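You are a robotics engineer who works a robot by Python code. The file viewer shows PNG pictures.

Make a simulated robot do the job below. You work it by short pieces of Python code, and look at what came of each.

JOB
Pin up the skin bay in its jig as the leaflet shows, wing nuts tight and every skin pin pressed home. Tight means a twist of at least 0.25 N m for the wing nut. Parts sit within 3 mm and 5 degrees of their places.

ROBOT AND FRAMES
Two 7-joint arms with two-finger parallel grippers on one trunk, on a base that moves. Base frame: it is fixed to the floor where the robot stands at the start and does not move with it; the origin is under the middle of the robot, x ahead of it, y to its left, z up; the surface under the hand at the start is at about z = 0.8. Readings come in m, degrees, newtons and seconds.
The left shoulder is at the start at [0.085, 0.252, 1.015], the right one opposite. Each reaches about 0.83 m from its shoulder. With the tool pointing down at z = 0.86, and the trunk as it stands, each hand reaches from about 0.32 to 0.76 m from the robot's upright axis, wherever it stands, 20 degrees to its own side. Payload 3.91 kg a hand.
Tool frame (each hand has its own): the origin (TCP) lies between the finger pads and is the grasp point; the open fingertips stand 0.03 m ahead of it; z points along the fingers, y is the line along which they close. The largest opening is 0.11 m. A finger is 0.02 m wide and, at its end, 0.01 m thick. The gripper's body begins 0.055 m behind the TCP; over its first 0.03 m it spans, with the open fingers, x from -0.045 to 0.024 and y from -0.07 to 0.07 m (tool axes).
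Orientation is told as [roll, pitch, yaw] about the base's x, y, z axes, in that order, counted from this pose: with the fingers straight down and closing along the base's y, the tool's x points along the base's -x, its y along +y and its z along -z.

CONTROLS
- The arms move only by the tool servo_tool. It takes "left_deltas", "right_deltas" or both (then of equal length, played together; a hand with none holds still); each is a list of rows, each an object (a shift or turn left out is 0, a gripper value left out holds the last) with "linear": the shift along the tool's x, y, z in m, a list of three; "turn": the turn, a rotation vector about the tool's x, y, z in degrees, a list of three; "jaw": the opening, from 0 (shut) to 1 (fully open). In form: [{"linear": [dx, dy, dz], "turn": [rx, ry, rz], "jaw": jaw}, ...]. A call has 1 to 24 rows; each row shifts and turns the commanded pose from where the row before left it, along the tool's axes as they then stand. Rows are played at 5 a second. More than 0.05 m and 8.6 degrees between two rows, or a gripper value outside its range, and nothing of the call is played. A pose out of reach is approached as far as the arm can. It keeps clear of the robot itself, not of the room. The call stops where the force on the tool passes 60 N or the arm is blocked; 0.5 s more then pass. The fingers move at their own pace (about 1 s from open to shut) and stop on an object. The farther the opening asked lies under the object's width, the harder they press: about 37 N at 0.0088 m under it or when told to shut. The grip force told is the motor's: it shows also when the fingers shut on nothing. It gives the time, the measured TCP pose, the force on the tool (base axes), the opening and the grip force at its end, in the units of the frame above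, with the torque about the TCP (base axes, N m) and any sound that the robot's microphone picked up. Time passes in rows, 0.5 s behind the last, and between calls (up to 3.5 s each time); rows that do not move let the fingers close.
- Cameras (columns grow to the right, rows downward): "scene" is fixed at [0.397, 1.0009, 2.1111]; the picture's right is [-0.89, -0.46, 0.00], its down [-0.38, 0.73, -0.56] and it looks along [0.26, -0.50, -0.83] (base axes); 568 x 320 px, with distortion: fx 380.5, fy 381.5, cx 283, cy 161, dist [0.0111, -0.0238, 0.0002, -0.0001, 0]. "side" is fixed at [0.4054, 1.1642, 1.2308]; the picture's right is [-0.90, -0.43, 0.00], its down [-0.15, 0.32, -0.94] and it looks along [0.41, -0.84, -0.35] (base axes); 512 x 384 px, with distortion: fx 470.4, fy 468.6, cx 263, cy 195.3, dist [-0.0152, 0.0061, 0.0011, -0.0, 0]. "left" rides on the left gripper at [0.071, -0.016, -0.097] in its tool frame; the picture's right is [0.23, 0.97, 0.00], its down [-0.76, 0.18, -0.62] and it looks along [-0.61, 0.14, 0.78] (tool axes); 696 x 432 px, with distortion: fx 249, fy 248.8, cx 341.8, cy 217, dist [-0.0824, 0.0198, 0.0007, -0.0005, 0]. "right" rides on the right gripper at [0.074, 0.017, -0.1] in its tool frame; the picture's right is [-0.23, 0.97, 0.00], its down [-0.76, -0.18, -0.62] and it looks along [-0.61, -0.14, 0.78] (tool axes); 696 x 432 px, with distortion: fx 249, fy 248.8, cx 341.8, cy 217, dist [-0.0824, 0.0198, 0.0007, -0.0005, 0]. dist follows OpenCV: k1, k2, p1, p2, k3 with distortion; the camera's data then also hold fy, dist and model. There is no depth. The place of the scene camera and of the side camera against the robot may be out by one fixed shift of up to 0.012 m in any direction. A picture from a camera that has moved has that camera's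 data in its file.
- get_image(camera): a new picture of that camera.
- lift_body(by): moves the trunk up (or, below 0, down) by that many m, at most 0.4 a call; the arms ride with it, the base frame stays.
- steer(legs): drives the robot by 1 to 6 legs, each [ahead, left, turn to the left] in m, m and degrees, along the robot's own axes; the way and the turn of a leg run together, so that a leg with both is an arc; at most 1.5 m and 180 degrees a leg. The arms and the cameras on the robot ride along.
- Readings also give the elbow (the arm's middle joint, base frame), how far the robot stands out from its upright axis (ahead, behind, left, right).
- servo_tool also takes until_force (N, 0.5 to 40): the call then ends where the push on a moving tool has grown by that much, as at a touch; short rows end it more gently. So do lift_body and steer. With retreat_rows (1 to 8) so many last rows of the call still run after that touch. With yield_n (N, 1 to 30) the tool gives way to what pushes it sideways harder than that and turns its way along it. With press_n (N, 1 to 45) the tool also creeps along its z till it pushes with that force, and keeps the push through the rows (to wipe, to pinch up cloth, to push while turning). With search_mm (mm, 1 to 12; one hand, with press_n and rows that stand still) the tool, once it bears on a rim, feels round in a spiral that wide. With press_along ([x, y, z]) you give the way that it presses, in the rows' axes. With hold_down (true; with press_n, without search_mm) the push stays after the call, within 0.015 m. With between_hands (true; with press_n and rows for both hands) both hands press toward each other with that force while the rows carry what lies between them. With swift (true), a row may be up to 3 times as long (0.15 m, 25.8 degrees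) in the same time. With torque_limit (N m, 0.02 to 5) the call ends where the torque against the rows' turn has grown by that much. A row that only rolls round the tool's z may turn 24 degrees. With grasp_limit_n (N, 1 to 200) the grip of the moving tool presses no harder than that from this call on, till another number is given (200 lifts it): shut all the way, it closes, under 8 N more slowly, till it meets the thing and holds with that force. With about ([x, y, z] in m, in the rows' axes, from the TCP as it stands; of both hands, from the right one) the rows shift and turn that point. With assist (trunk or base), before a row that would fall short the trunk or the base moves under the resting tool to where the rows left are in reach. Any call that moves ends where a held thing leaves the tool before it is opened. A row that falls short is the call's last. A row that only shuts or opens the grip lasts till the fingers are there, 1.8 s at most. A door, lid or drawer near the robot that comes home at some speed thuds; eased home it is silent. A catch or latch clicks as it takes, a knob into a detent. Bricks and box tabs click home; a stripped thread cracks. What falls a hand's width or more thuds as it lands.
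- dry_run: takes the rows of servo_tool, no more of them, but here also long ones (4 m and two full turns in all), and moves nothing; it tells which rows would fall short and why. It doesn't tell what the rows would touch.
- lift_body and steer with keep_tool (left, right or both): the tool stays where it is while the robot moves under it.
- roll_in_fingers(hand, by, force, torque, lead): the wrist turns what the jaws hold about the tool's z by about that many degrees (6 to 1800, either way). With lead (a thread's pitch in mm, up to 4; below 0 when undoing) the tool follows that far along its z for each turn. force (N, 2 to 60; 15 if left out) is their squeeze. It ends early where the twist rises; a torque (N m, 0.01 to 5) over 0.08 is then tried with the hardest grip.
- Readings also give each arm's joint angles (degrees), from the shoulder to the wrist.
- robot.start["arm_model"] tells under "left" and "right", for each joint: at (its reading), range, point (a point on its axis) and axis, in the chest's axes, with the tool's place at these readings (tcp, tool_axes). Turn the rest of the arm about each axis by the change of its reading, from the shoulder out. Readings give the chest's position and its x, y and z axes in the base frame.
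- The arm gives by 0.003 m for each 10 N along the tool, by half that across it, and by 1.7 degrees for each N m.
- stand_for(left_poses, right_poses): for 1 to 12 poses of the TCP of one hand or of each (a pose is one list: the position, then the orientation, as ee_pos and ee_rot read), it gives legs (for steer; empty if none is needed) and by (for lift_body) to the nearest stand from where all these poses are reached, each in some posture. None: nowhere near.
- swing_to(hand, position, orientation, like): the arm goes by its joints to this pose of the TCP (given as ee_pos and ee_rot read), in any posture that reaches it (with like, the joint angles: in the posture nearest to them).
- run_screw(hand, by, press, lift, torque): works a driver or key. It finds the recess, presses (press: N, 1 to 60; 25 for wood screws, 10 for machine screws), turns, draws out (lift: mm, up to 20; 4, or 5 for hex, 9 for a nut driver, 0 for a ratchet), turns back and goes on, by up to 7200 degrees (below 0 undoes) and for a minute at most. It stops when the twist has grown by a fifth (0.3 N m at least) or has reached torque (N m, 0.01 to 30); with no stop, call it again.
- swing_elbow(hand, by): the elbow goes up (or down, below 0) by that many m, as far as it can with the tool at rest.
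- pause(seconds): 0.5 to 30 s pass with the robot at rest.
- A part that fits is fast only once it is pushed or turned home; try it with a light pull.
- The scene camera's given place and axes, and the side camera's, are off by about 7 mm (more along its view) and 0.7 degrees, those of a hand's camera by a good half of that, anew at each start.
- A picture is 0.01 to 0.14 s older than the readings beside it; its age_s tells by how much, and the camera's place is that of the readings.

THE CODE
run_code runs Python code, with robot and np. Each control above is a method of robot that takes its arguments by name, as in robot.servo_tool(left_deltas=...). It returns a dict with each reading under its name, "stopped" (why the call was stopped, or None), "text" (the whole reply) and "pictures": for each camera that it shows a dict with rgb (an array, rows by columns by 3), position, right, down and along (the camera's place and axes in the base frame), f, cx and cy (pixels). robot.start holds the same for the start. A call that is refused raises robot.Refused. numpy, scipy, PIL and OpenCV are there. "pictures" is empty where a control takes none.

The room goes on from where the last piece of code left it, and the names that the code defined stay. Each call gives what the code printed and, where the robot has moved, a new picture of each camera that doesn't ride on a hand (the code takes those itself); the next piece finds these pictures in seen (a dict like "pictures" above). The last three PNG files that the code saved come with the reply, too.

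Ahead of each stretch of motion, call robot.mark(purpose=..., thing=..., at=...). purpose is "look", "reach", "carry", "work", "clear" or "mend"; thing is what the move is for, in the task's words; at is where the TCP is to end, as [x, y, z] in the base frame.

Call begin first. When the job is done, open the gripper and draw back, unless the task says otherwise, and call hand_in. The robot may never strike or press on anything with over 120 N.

Request:
begin()

```text
The code runs in /workdir/runs/start0.
time_s: 0.0
left_ee_pos: [0.5315, 0.1101, 1.097]
left_ee_rot: [-0.1, 0.0, 0.0]
left_ft_force: [-0.1, 0.4, -0.8]
left_moment: [-0.01, -0.01, -0.03]
left_finger_gap: 0.1102
left_grasp_force: 0.0
left_joint angles: [148.0, 20.3, -76.5, 76.0, -72.5, 115.2, -117.7]
left_elbow: [0.377, 0.3382, 1.1472]
right_ee_pos: [0.4503, -0.3389, 1.0848]
right_ee_rot: [0.0, -0.1, 0.0]
right_ft_force: [-0.4, -0.5, -0.2]
right_moment: [-0.01, -0.02, 0.0]
right_finger_gap: 0.1101
right_grasp_force: 0.0
right_joint angles: [17.3, 132.9, 36.9, 100.2, 132.2, -93.4, 32.2]
right_elbow: [0.1803, -0.4816, 1.2365]
trunk travel left (down, up): [-0.275, 0.239]
robot x, y, heading: [0.0001, -0.0004, 0.2]
stands out: [0.581, 0.319, 0.415, 0.565]
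chest position: [0.0692, 0.0005, 1.0263]
chest axes: [[0.82, 0.0, -0.5723], [0.0, 1.0, 0.0], [0.5723, 0.0, 0.82]]
at 0 s; pictures: scene, side
```

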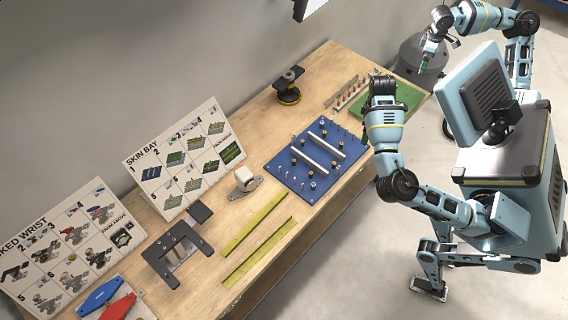

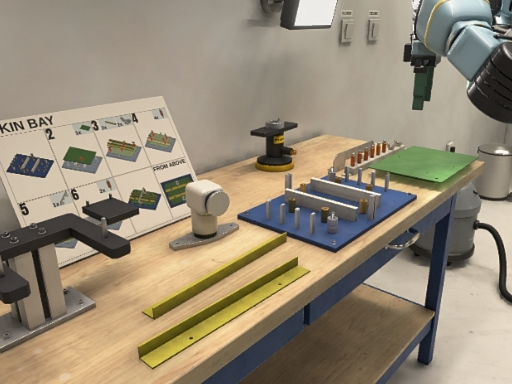

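```python
from PIL import Image
import cv2, json
print(robot.start.keys())
print(robot.start['text'])
print(robot.start['arm_model'])
P={}
for c in ['scene','side','left','right']:
    r=robot.get_image(camera=c)
    p=r['pictures'][c]; P[c]=p
    print(c,{k:v for k,v in p.items() if k!='rgb'})
    Image.fromarray(p['rgb']).save(f'{c}0.png')
def up(img,box,s,name):
    x0,y0,x1,y1=box
    im=Image.fromarray(img[y0:y1,x0:x1]).resize(((x1-x0)*s,(y1-y0)*s),Image.BICUBIC); im.save(name)
up(P['scene']['rgb'],(110,85,260,230),7,'a.png')
up(P['side']['rgb'],(0,85,220,280),5,'b.png')
Image.fromarray(np.vstack([P['left']['rgb'],P['right']['rgb']])).save('c.png')
```

```text
dict_keys(['stopped', 'text', 'time_s', 'left_ee_pos', 'left_ee_rot', 'left_ft_force', 'left_moment', 'left_finger_gap', 'left_grasp_force', 'left_joint angles', 'left_elbow', 'right_ee_pos', 'right_ee_rot', 'right_ft_force', 'right_moment', 'right_finger_gap', 'right_grasp_force', 'right_joint angles', 'right_elbow', 'trunk travel left (down, up)', 'robot x, y, heading', 'stands out', 'chest position', 'chest axes', 'pictures', 'arm_model'])
time_s: 0.0
left_ee_pos: [0.5315, 0.1101, 1.097]
left_ee_rot: [-0.1, 0.0, 0.0]
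left_ft_force: [-0.1, 0.4, -0.8]
left_moment: [-0.01, -0.01, -0.03]
left_finger_gap: 0.1102
left_grasp_force: 0.0
left_joint angles: [148.0, 20.3, -76.5, 76.0, -72.5, 115.2, -117.7]
left_elbow: [0.377, 0.3382, 1.1472]
right_ee_pos: [0.4503, -0.3389, 1.0848]
right_ee_rot: [0.0, -0.1, 0.0]
right_ft_force: [-0.4, -0.5, -0.2]
right_moment: [-0.01, -0.02, 0.0]
right_finger_gap: 0.1101
right_grasp_force: 0.0
right_joint angles: [17.3, 132.9, 36.9, 100.2, 132.2, -93.4, 32.2]
right_elbow: [0.1803, -0.4816, 1.2365]
trunk travel left (down, up): [-0.275, 0.239]
robot x, y, heading: [0.0001, -0.0004, 0.2]
stands out: [0.581, 0.319, 0.415, 0.565]
chest position: [0.0692, 0.0005, 1.0263]
chest axes: [[0.82, 0.0, -0.5723], [0.0, 1.0, 0.0], [0.5723, 0.0, 0.82]]
{'left': {'at': [148.0, 20.29, -76.47, 76.04, -72.53, 115.16, -117.69], 'range': [[-66.0, 170.0], [-23.0, 147.0], [-147.0, 147.0], [2.0, 144.0], [-164.0, 164.0], [-115.0, 115.0], [-172.0, 172.0]], 'point': [[0.02, 0.182, 0.0], [0.02, 0.252, 0.0], [0.0696, 0.2866, 0.0794], [0.1848, 0.3401, 0.277], [0.2093, 0.278, 0.3552], [0.2304, 0.1106, 0.4784], [0.262, 0.1106, 0.4333]], 'axis': [[0.0, -1.0, 0.0], [-0.848, 0.0, 0.53], [-0.4971, -0.3468, -0.7954], [0.8675, -0.2195, -0.4464], [-0.1008, 0.8013, -0.5898], [0.7251, 0.465, 0.5079], [-0.5738, 0.0, 0.819]], 'slides': [False, False, False, False, False, False, False], 'tcp': [0.3394, 0.1106, 0.3228], 'tool_axes': [[-0.819, -0.0003, -0.5738], [-0.0003, 1.0, -0.0002], [0.5738, 0.0, -0.819]]}, 'right': {'at': [17.34, 132.94, 36.87, 100.24, 132.17, -93.37, 32.21], 'range': [[-66.0, 170.0], [-23.0, 147.0], [-147.0, 147.0], [2.0, 144.0], [-164.0, 164.0], [-115.0, 115.0], [-172.0, 172.0]], 'point': [[0.02, -0.182, 0.0], [0.02, -0.252, 0.0], [-0.0003, -0.3251, 0.0649], [-0.0286, -0.4834, 0.2361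], [0.0336, -0.4505, 0.3111], [0.1712, -0.3393, 0.4221], [0.2027, -0.3393, 0.377]], 'axis': [[0.0, -1.0, 0.0], [-0.9546, 0.0, -0.298], [-0.203, -0.7321, 0.6502], [-0.7472, 0.545, 0.3803], [0.6588, 0.5323, 0.5316], [0.437, -0.846, 0.3056], [0.5726, -0.0004, -0.8199]], 'slides': [False, False, False, False, False, False, False], 'tcp': [0.28, -0.3394, 0.2664], 'tool_axes': [[-0.8199, -0.0002, -0.5726], [0.0001, 1.0, -0.0004], [0.5726, -0.0004, -0.8199]]}}
scene {'position': array([0.397 , 1.0009, 2.1111]), 'right': array([-0.89 , -0.456,  0.   ]), 'down': array([-0.3764,  0.7346, -0.5646]), 'along': array([ 0.2574, -0.5025, -0.8254]), 'f': 380.5, 'cx': 283.0, 'cy': 161.0, 'fy': 381.5, 'dist': array([ 0.0111, -0.0238,  0.0002, -0.0001,  0.    ]), 'model': 'radial', 'age_s': 0.049}
side {'position': array([0.4054, 1.1642, 1.2308]), 'right': array([-0.9017, -0.4325,  0.    ]), 'down': array([-0.1517,  0.3162, -0.9365]), 'along': array([ 0.405 , -0.8444, -0.3507]), 'f': 470.4, 'cx': 263.0, 'cy': 195.3, 'fy': 468.6, 'dist': array([-0.0152,  0.0061,  0.0011, -0.    ,  0.    ]), 'model': 'radial', 'age_s': 0.033}
left {'position': array([0.4604, 0.095 , 1.1932]), 'right': array([-2.271e-01,  9.739e-01,  1.000e-04]), 'down': array([0.761 , 0.1774, 0.6241]), 'along': array([ 0.6078,  0.1419, -0.7814]), 'f': 249.0, 'cx': 341.8, 'cy': 217.0, 'fy': 248.8, 'dist': array([-0.0824,  0.0198,  0.0007, -0.0005,  0.    ]), 'model': 'radial', 'age_s': 0.027}
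right {'position': array([ 0.3762, -0.3215,  1.1849]), 'right': array([ 2.266e-01,  9.740e-01, -5.000e-04]), 'down': array([ 0.7624, -0.177 ,  0.6224]), 'along': array([ 0.6062, -0.1413, -0.7827]), 'f': 249.0, 'cx': 341.8, 'cy': 217.0, 'fy': 248.8, 'dist': array([-0.0824,  0.0198,  0.0007, -0.0005,  0.    ]), 'model': 'radial', 'age_s': 0.057}
at 0 s; pictures: a.png, b.png, c.png
```

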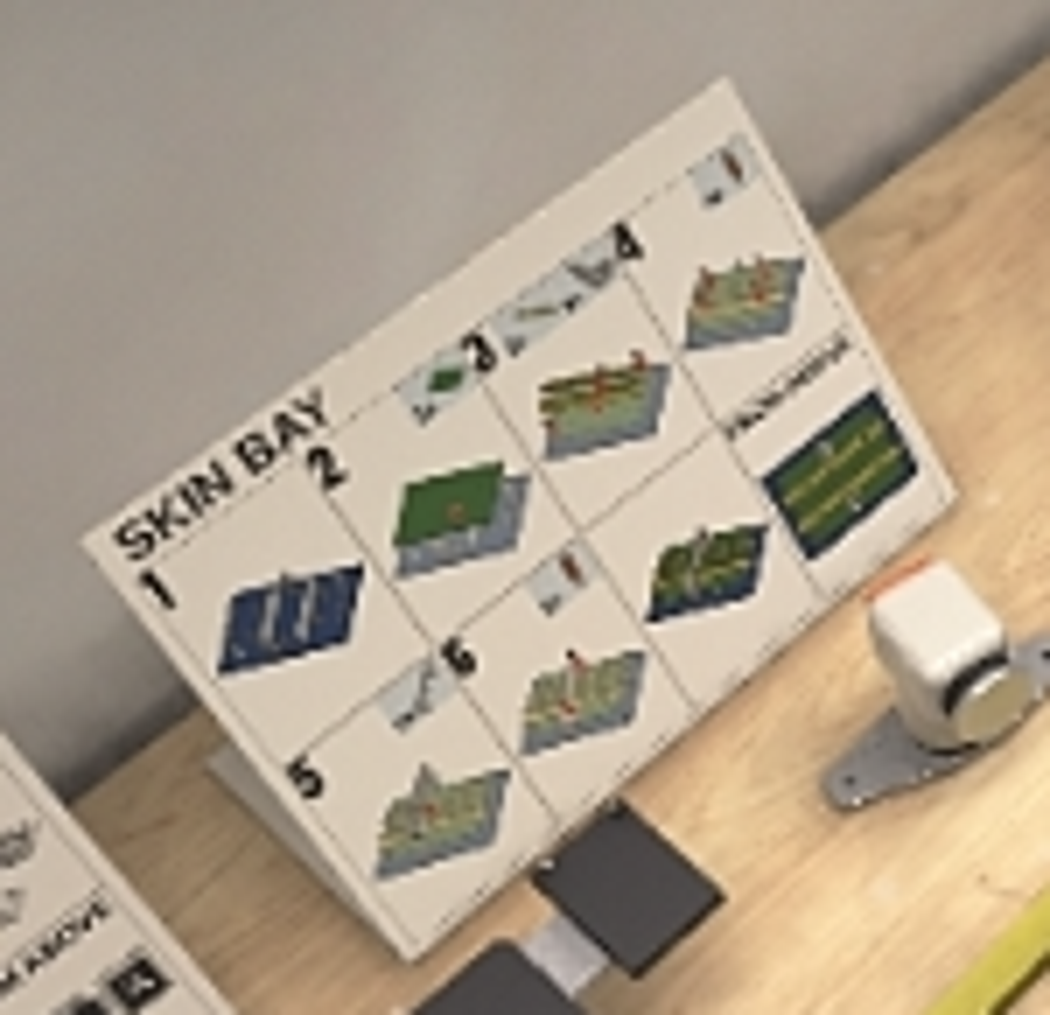

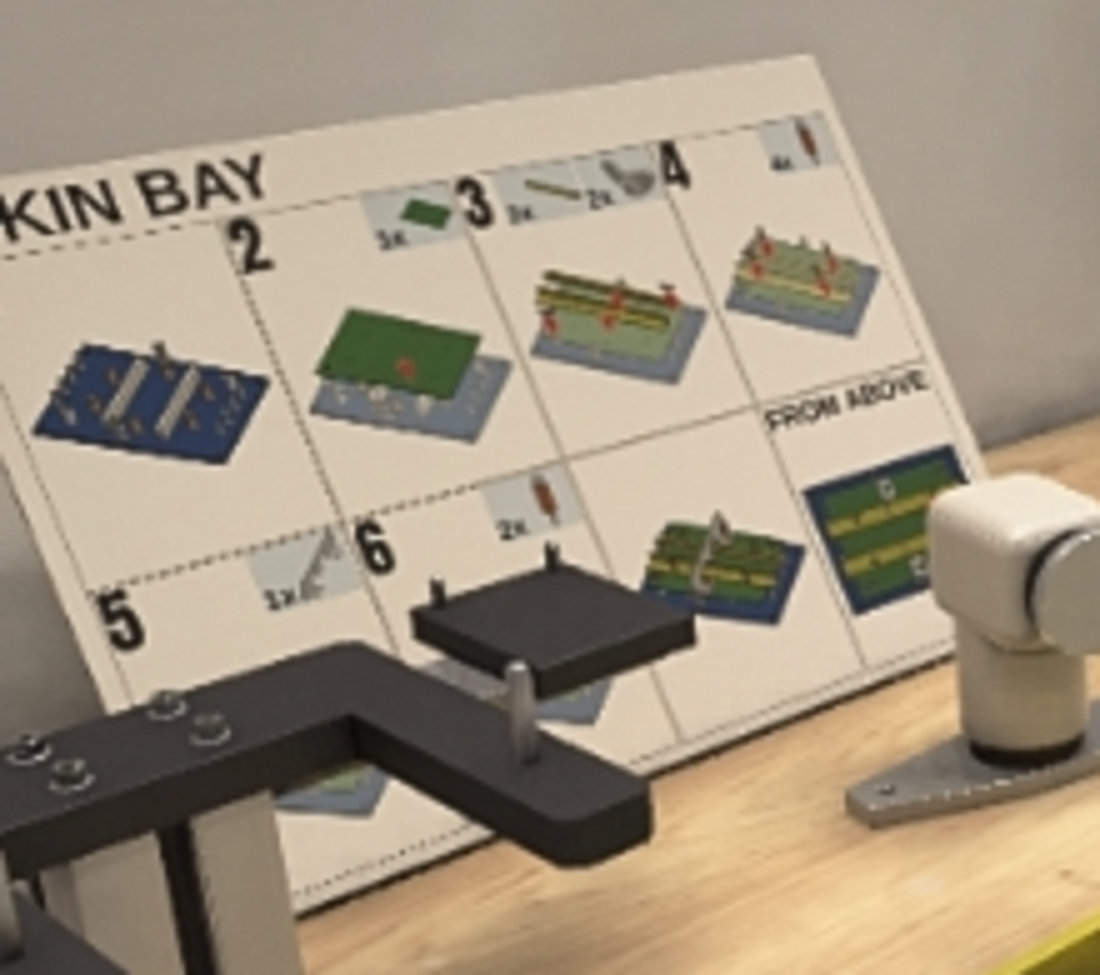

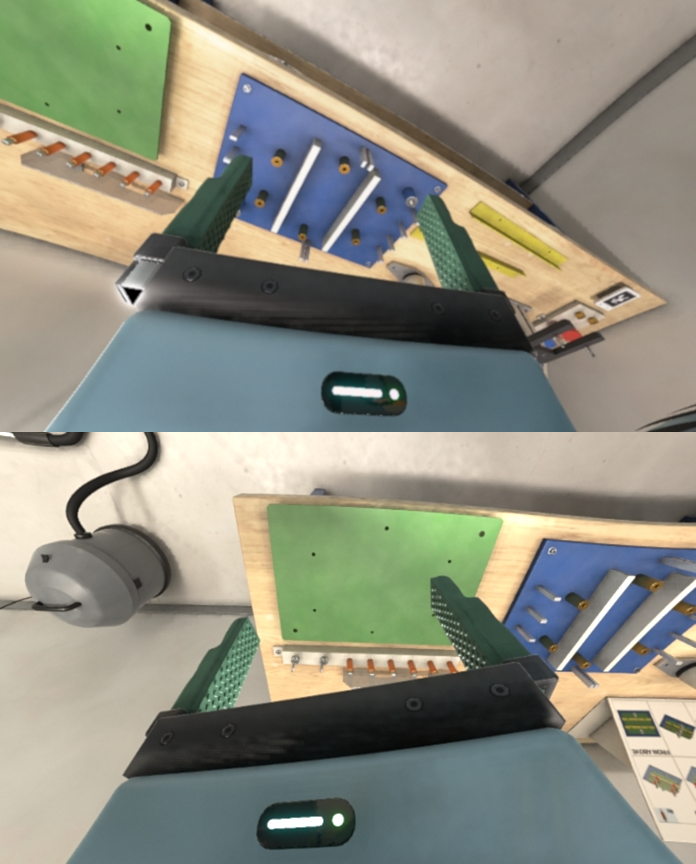

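```python
up(P['side']['rgb'],(225,115,495,265),5,'a.png')
up(P['scene']['rgb'],(210,55,440,295),5,'b.png')
up(P['right']['rgb'][::-1,::-1].copy(),(0,0,480,400),3,'c.png')
```

```text
at 0 s; pictures: a.png, b.png, c.png
```

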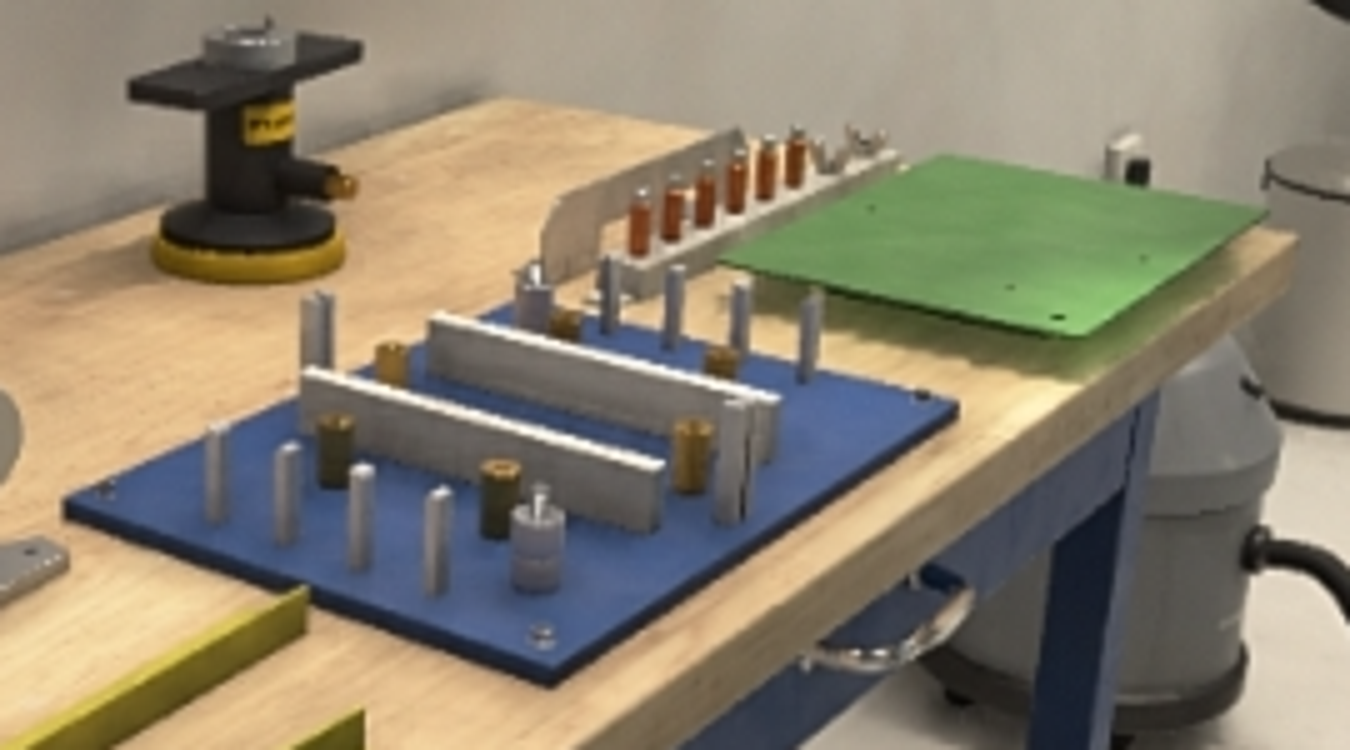

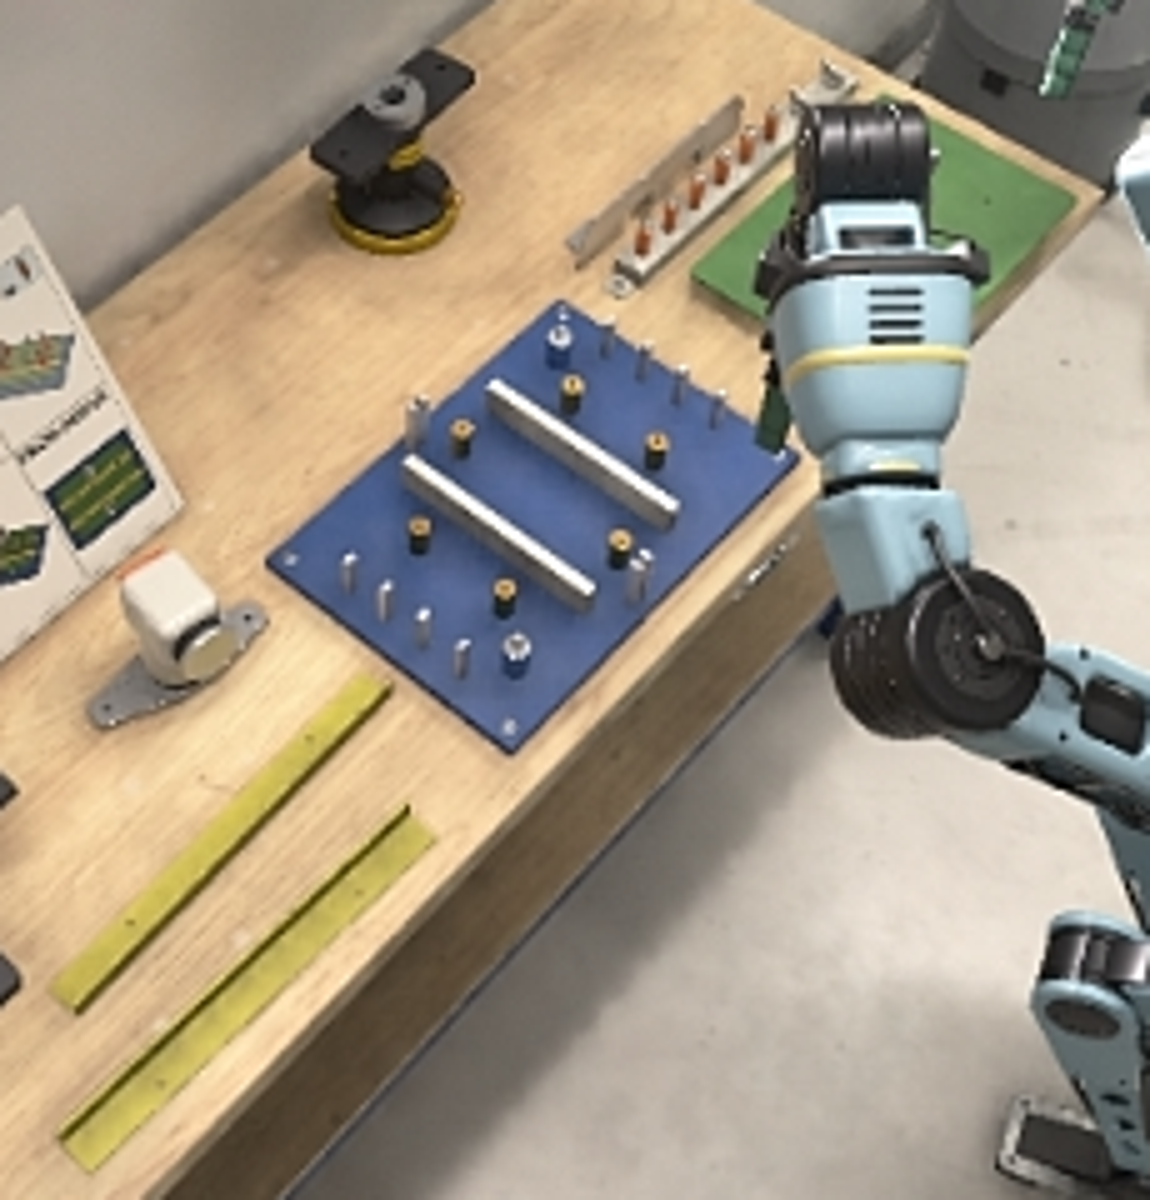

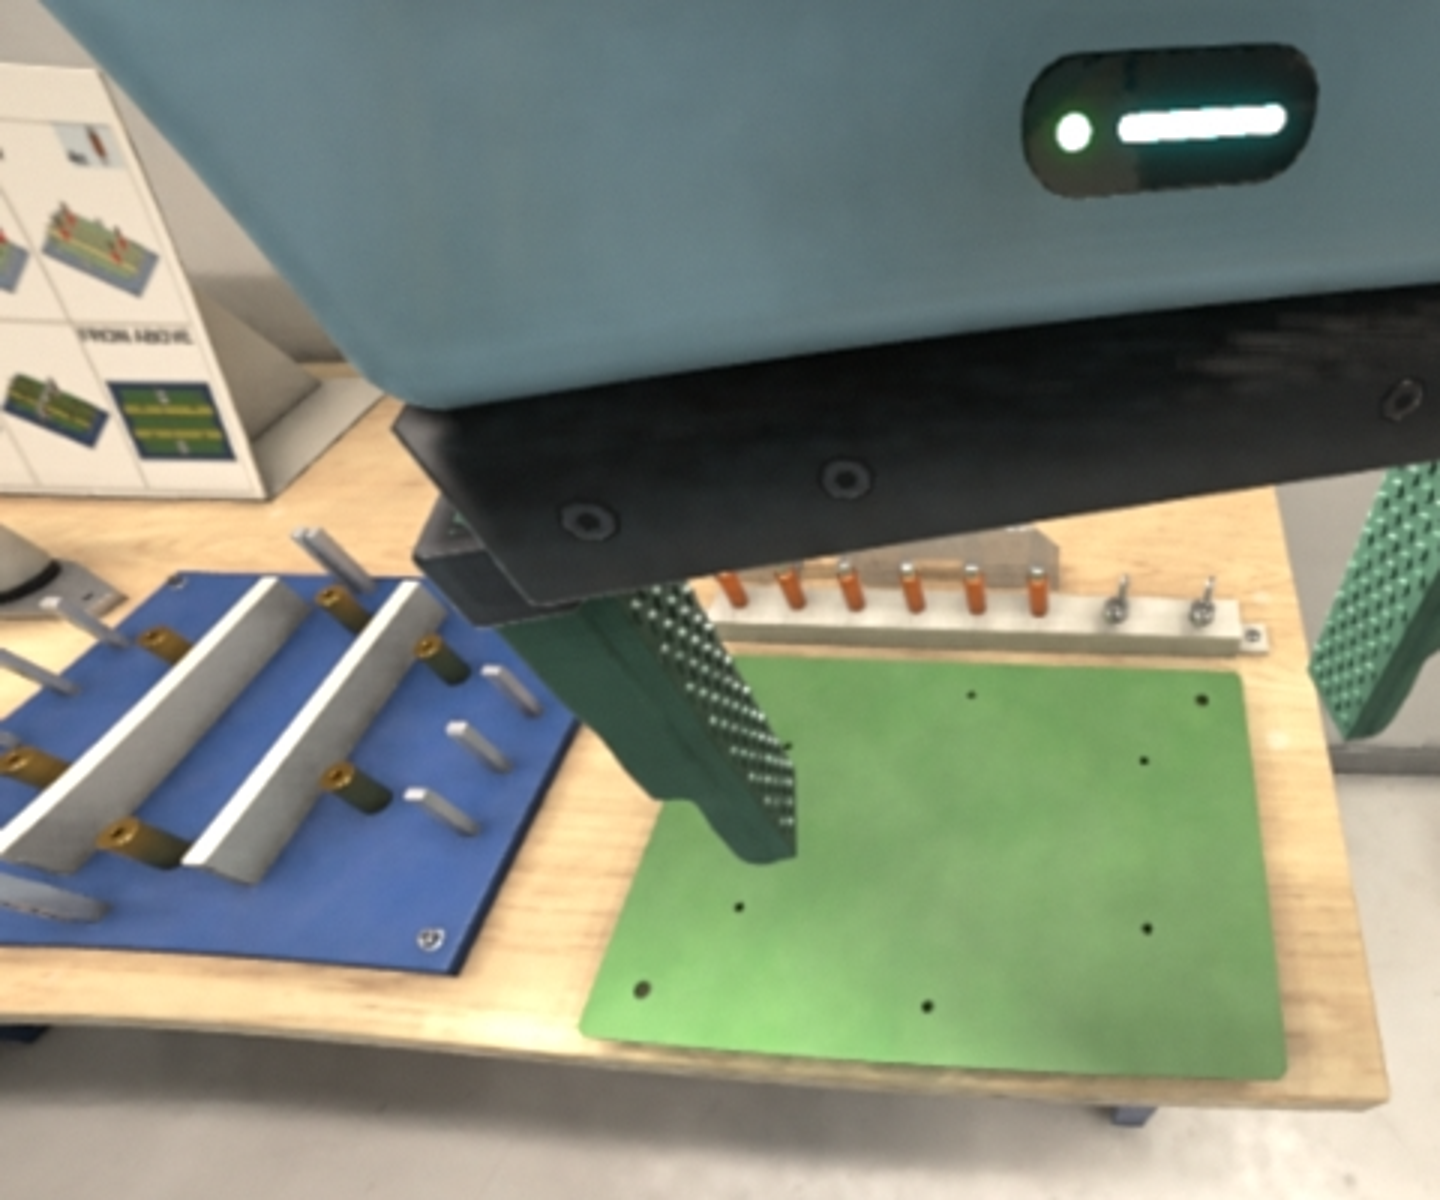

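```python
up(P['left']['rgb'][::-1,::-1].copy(),(100,130,500,380),4,'a.png')
up(P['left']['rgb'][::-1,::-1].copy(),(440,180,696,432),5,'b.png')
```

```text
at 0 s; pictures: a.png, b.png
```

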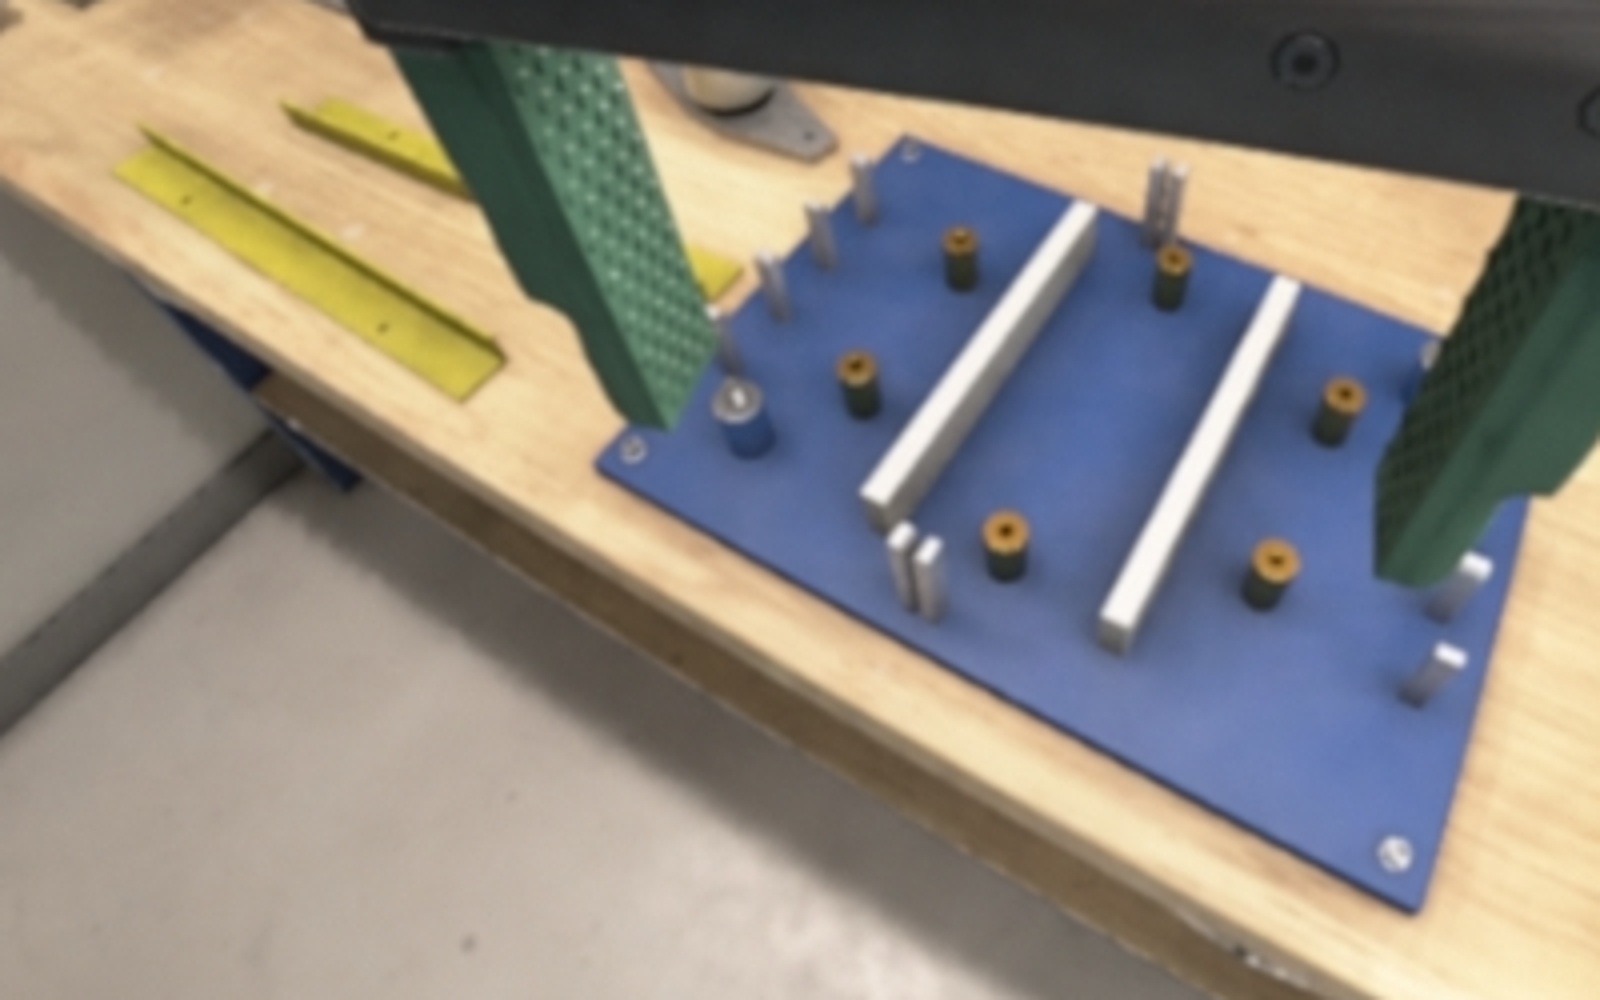

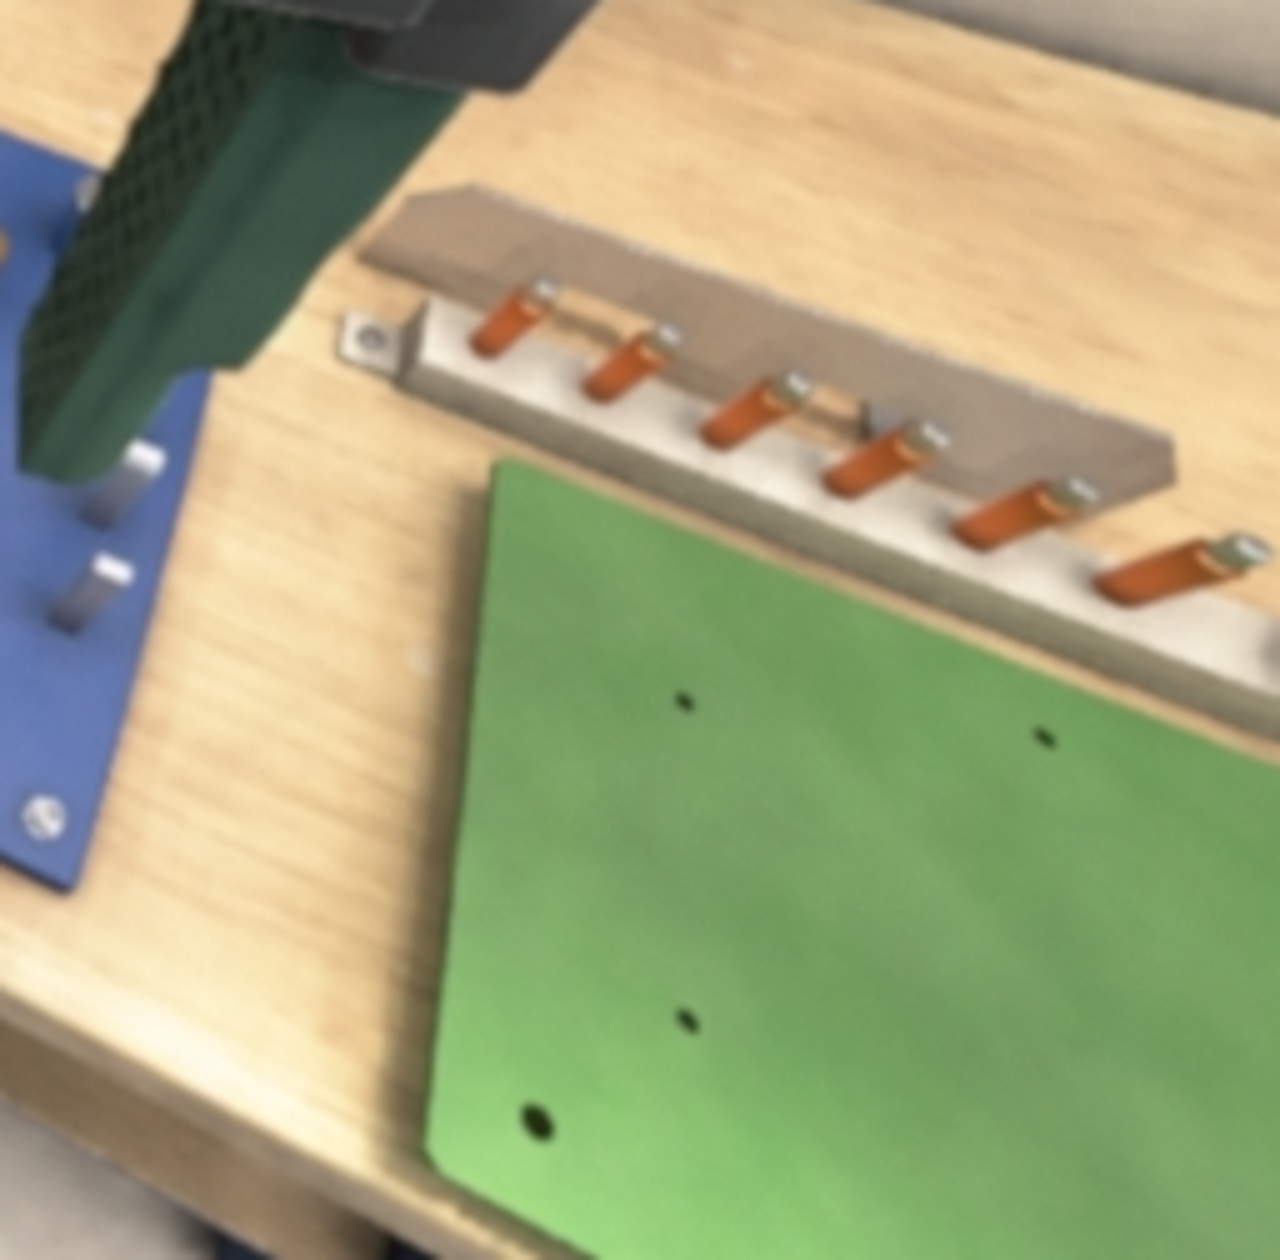

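```python
from scipy.spatial.transform import Rotation as Rot
from scipy.optimize import least_squares
np.set_printoptions(precision=4,suppress=True,linewidth=150)
def Kmat(p): return np.array([[p['f'],0,p['cx']],[0,p['fy'],p['cy']],[0,0,1.]])
def Rc(p):
    M=np.stack([p['right'],p['down'],p['along']],1)
    u,s,vt=np.linalg.svd(M); return u@vt
def ray(p,uv):
    n=cv2.undistortPointsIter(np.array([[uv]],float),Kmat(p),np.array(p['dist'],float),None,None,(cv2.TERM_CRITERIA_COUNT|cv2.TERM_CRITERIA_EPS,100,1e-10))[0,0]
    d=Rc(p)@np.array([n[0],n[1],1.]); return np.array(p['position'],float),d/np.linalg.norm(d)
def onz(p,uv,z):
    o,d=ray(p,uv); return o+d*(z-o[2])/d[2]
def proj(p,X):
    X=np.atleast_2d(np.array(X,float))
    Y=(X-p['position'])@Rc(p)
    x=Y[:,0]/Y[:,2]; y=Y[:,1]/Y[:,2]; r2=x*x+y*y
    k1,k2,p1,p2,k3=p['dist']
    f=1+k1*r2+k2*r2**2+k3*r2**3
    xd=x*f+2*p1*x*y+p2*(r2+2*x*x); yd=y*f+p1*(r2+2*y*y)+2*p2*x*y
    return np.stack([p['f']*xd+p['cx'],p['fy']*yd+p['cy']],1)
def tri(obs):
    A=np.zeros((3,3));b=np.zeros(3);rs=[]
    for p,uv in obs:
        o,d=ray(p,uv);M=np.eye(3)-np.outer(d,d);A+=M;b+=M@o;rs.append((o,M))
    X=np.linalg.solve(A,b)
    return X,[round(float(np.linalg.norm(M@(X-o))),4) for o,M in rs]
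# conversions from the enlarged views
def sideU(x,y): return (225+(x+.5)/5-.5,115+(y+.5)/5-.5)
def sceneU(x,y): return (210+(x+.5)/5-.5,55+(y+.5)/5-.5)
def rightU(x,y): return (695-((x+.5)/3-.5),431-((y+.5)/3-.5))
def leftU(x,y): return (695-(100+(x+.5)/4-.5),431-(130+(y+.5)/4-.5))
def leftU2(x,y): return (695-(440+(x+.5)/5-.5),431-(180+(y+.5)/5-.5))
S,D,L,R=P['scene'],P['side'],P['left'],P['right']
pts={
'b_nearL':[(S,sceneU(505,588)),(D,sideU(500,467)),(L,leftU(857,367))],
'b_farL':[(S,sceneU(420,526)),(D,sideU(335,421)),(L,leftU(959,239)),(R,rightU(157,638))],
'b_nearM':[(S,sceneU(620,541)),(D,sideU(692,427)),(L,leftU(1005,530)),(R,rightU(120,834))],
'b_farM':[(S,sceneU(462,429)),(D,sideU(391,347)),(L,leftU(1173,259)),(R,rightU(331,596))],
'b_nearR':[(S,sceneU(656,442)),(D,sideU(721,352)),(L,leftU(1275,560)),(R,rightU(339,775))],
'b_farR':[(S,sceneU(572,386)),(D,sideU(566,314)),(L,leftU(1344,394)),(R,rightU(428,645))],
'studL_top':[(S,sceneU(517,640)),(D,sideU(540,487)),(L,leftU(736,390))],
'corner_nearR':[(S,sceneU(800,455)),(D,sideU(958,402)),(L,leftU(1418,908)),(R,rightU(455,970))],
'corner_nearL':[(S,sceneU(511,748)),(D,sideU(552,668)),(L,leftU(597,461))],
'corner_farL':[(S,sceneU(266,560)),(D,sideU(65,499)),(L,leftU(905,134)),(R,rightU(172,572))],
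'skin_holeBig':[(D,sideU(1058,317)),(L,leftU2(537,1122)),(R,rightU(642,989))],
'skin_h1':[(D,sideU(1011,287)),(L,leftU2(687,1020)),(R,rightU(739,907))],
'skin_h2':[(D,sideU(872,208)),(L,leftU2(1044,737)),(R,rightU(971,694))],
'pin1top':[(S,sceneU(645,222)),(D,sideU(642,190)),(L,leftU2(546,288))],
'pin3top':[(D,sideU(708,162)),(L,leftU2(798,382)),(R,rightU(845,565))],
'pin6top':[(D,sideU(798,128)),(L,leftU2(1250,548)),(R,rightU(1038,571))],
}
for k,v in pts.items(): print(k,*tri(v))
print('LR only')
for k,v in pts.items():
    w=[o for o in v if o[0] is L or o[0] is R]
    if len(w)==2: print(k,*tri(w))
```

```text
b_nearL [0.6915 0.2243 0.8387] [0.0194, 0.0114, 0.0104]
b_farL [0.7816 0.198  0.8352] [0.0216, 0.0113, 0.0092, 0.0058]
b_nearM [0.6295 0.1386 0.8367] [0.0209, 0.0083, 0.0107, 0.0048]
b_farM [0.7936 0.0926 0.836 ] [0.0215, 0.0118, 0.0079, 0.0066]
b_nearR [0.6415 0.0322 0.8372] [0.0209, 0.0087, 0.0097, 0.0059]
b_farR [0.7289 0.0082 0.8375] [0.0214, 0.0101, 0.0087, 0.0072]
studL_top [0.6609 0.2676 0.8491] [0.0193, 0.0101, 0.0108]
corner_nearR [ 0.5331 -0.0364  0.8021] [0.0217, 0.0079, 0.0126, 0.0052]
corner_nearL [0.6337 0.3351 0.8034] [0.0198, 0.0088, 0.0133]
corner_farL [0.8892 0.2654 0.8028] [0.0216, 0.0122, 0.0088, 0.0051]
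skin_holeBig [ 0.5055 -0.1457  0.8198] [0.0035, 0.0046, 0.0049]
skin_h1 [ 0.5366 -0.1909  0.8195] [0.0038, 0.0048, 0.0049]
skin_h2 [ 0.6388 -0.3248  0.8187] [0.0049, 0.0046, 0.0044]
pin1top [ 0.7338 -0.1652  0.8656] [0.0168, 0.0137, 0.005]
pin3top [ 0.731  -0.2616  0.8525] [0.0057, 0.0042, 0.0047]
pin6top [ 0.6995 -0.3797  0.8512] [0.0062, 0.0044, 0.0049]
LR only
b_farL [0.7951 0.2027 0.8299] [0.0029, 0.0029]
b_nearM [0.6401 0.1422 0.8313] [0.0035, 0.0035]
b_farM [0.8076 0.0954 0.8296] [0.0019, 0.0019]
b_nearR [0.6528 0.0344 0.8302] [0.0024, 0.0024]
b_farR [0.7425 0.0096 0.8304] [0.0016, 0.0016]
corner_nearR [ 0.5433 -0.0343  0.7916] [0.0039, 0.0039]
corner_farL [0.8961 0.2643 0.8052] [0.0021, 0.0021]
skin_holeBig [ 0.5064 -0.1454  0.8132] [0.0035, 0.0035]
skin_h1 [ 0.5383 -0.1912  0.8123] [0.0033, 0.0033]
skin_h2 [ 0.6423 -0.3273  0.8098] [0.0016, 0.0016]
pin3top [ 0.7352 -0.263   0.8445] [0.0014, 0.0014]
pin6top [ 0.7034 -0.383   0.8426] [0.0014, 0.0014]
at 0 s; pictures: none, as the robot has not moved
```

```python
def avg(cam,n=8):
    ims=[robot.get_image(camera=cam)['pictures'][cam] for i in range(n)]
    p=dict(ims[-1]); p['rgb']=np.clip(np.mean([q['rgb'].astype(float) for q in ims],0)+.5,0,255).astype(np.uint8); return p
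import time
t=time.time()
D=avg('side');S=avg('scene');R=avg('right');L=avg('left')
print(time.time()-t)
def crop(img,box,s,interp=Image.LANCZOS):
    x0,y0,x1,y1=box
    return np.array(Image.fromarray(np.ascontiguousarray(img[y0:y1,x0:x1])).resize(((x1-x0)*s,(y1-y0)*s),interp))
Image.fromarray(crop(D['rgb'],(95,105,200,220),11)).save('a.png')
Image.fromarray(crop(R['rgb'][::-1,::-1],(0,30,95,170),9)).save('b.png')
Image.fromarray(crop(S['rgb'],(150,100,250,215),11)).save('c.png')
```

```text
25.166260242462158
at 0 s; pictures: a.png, b.png, c.png
```

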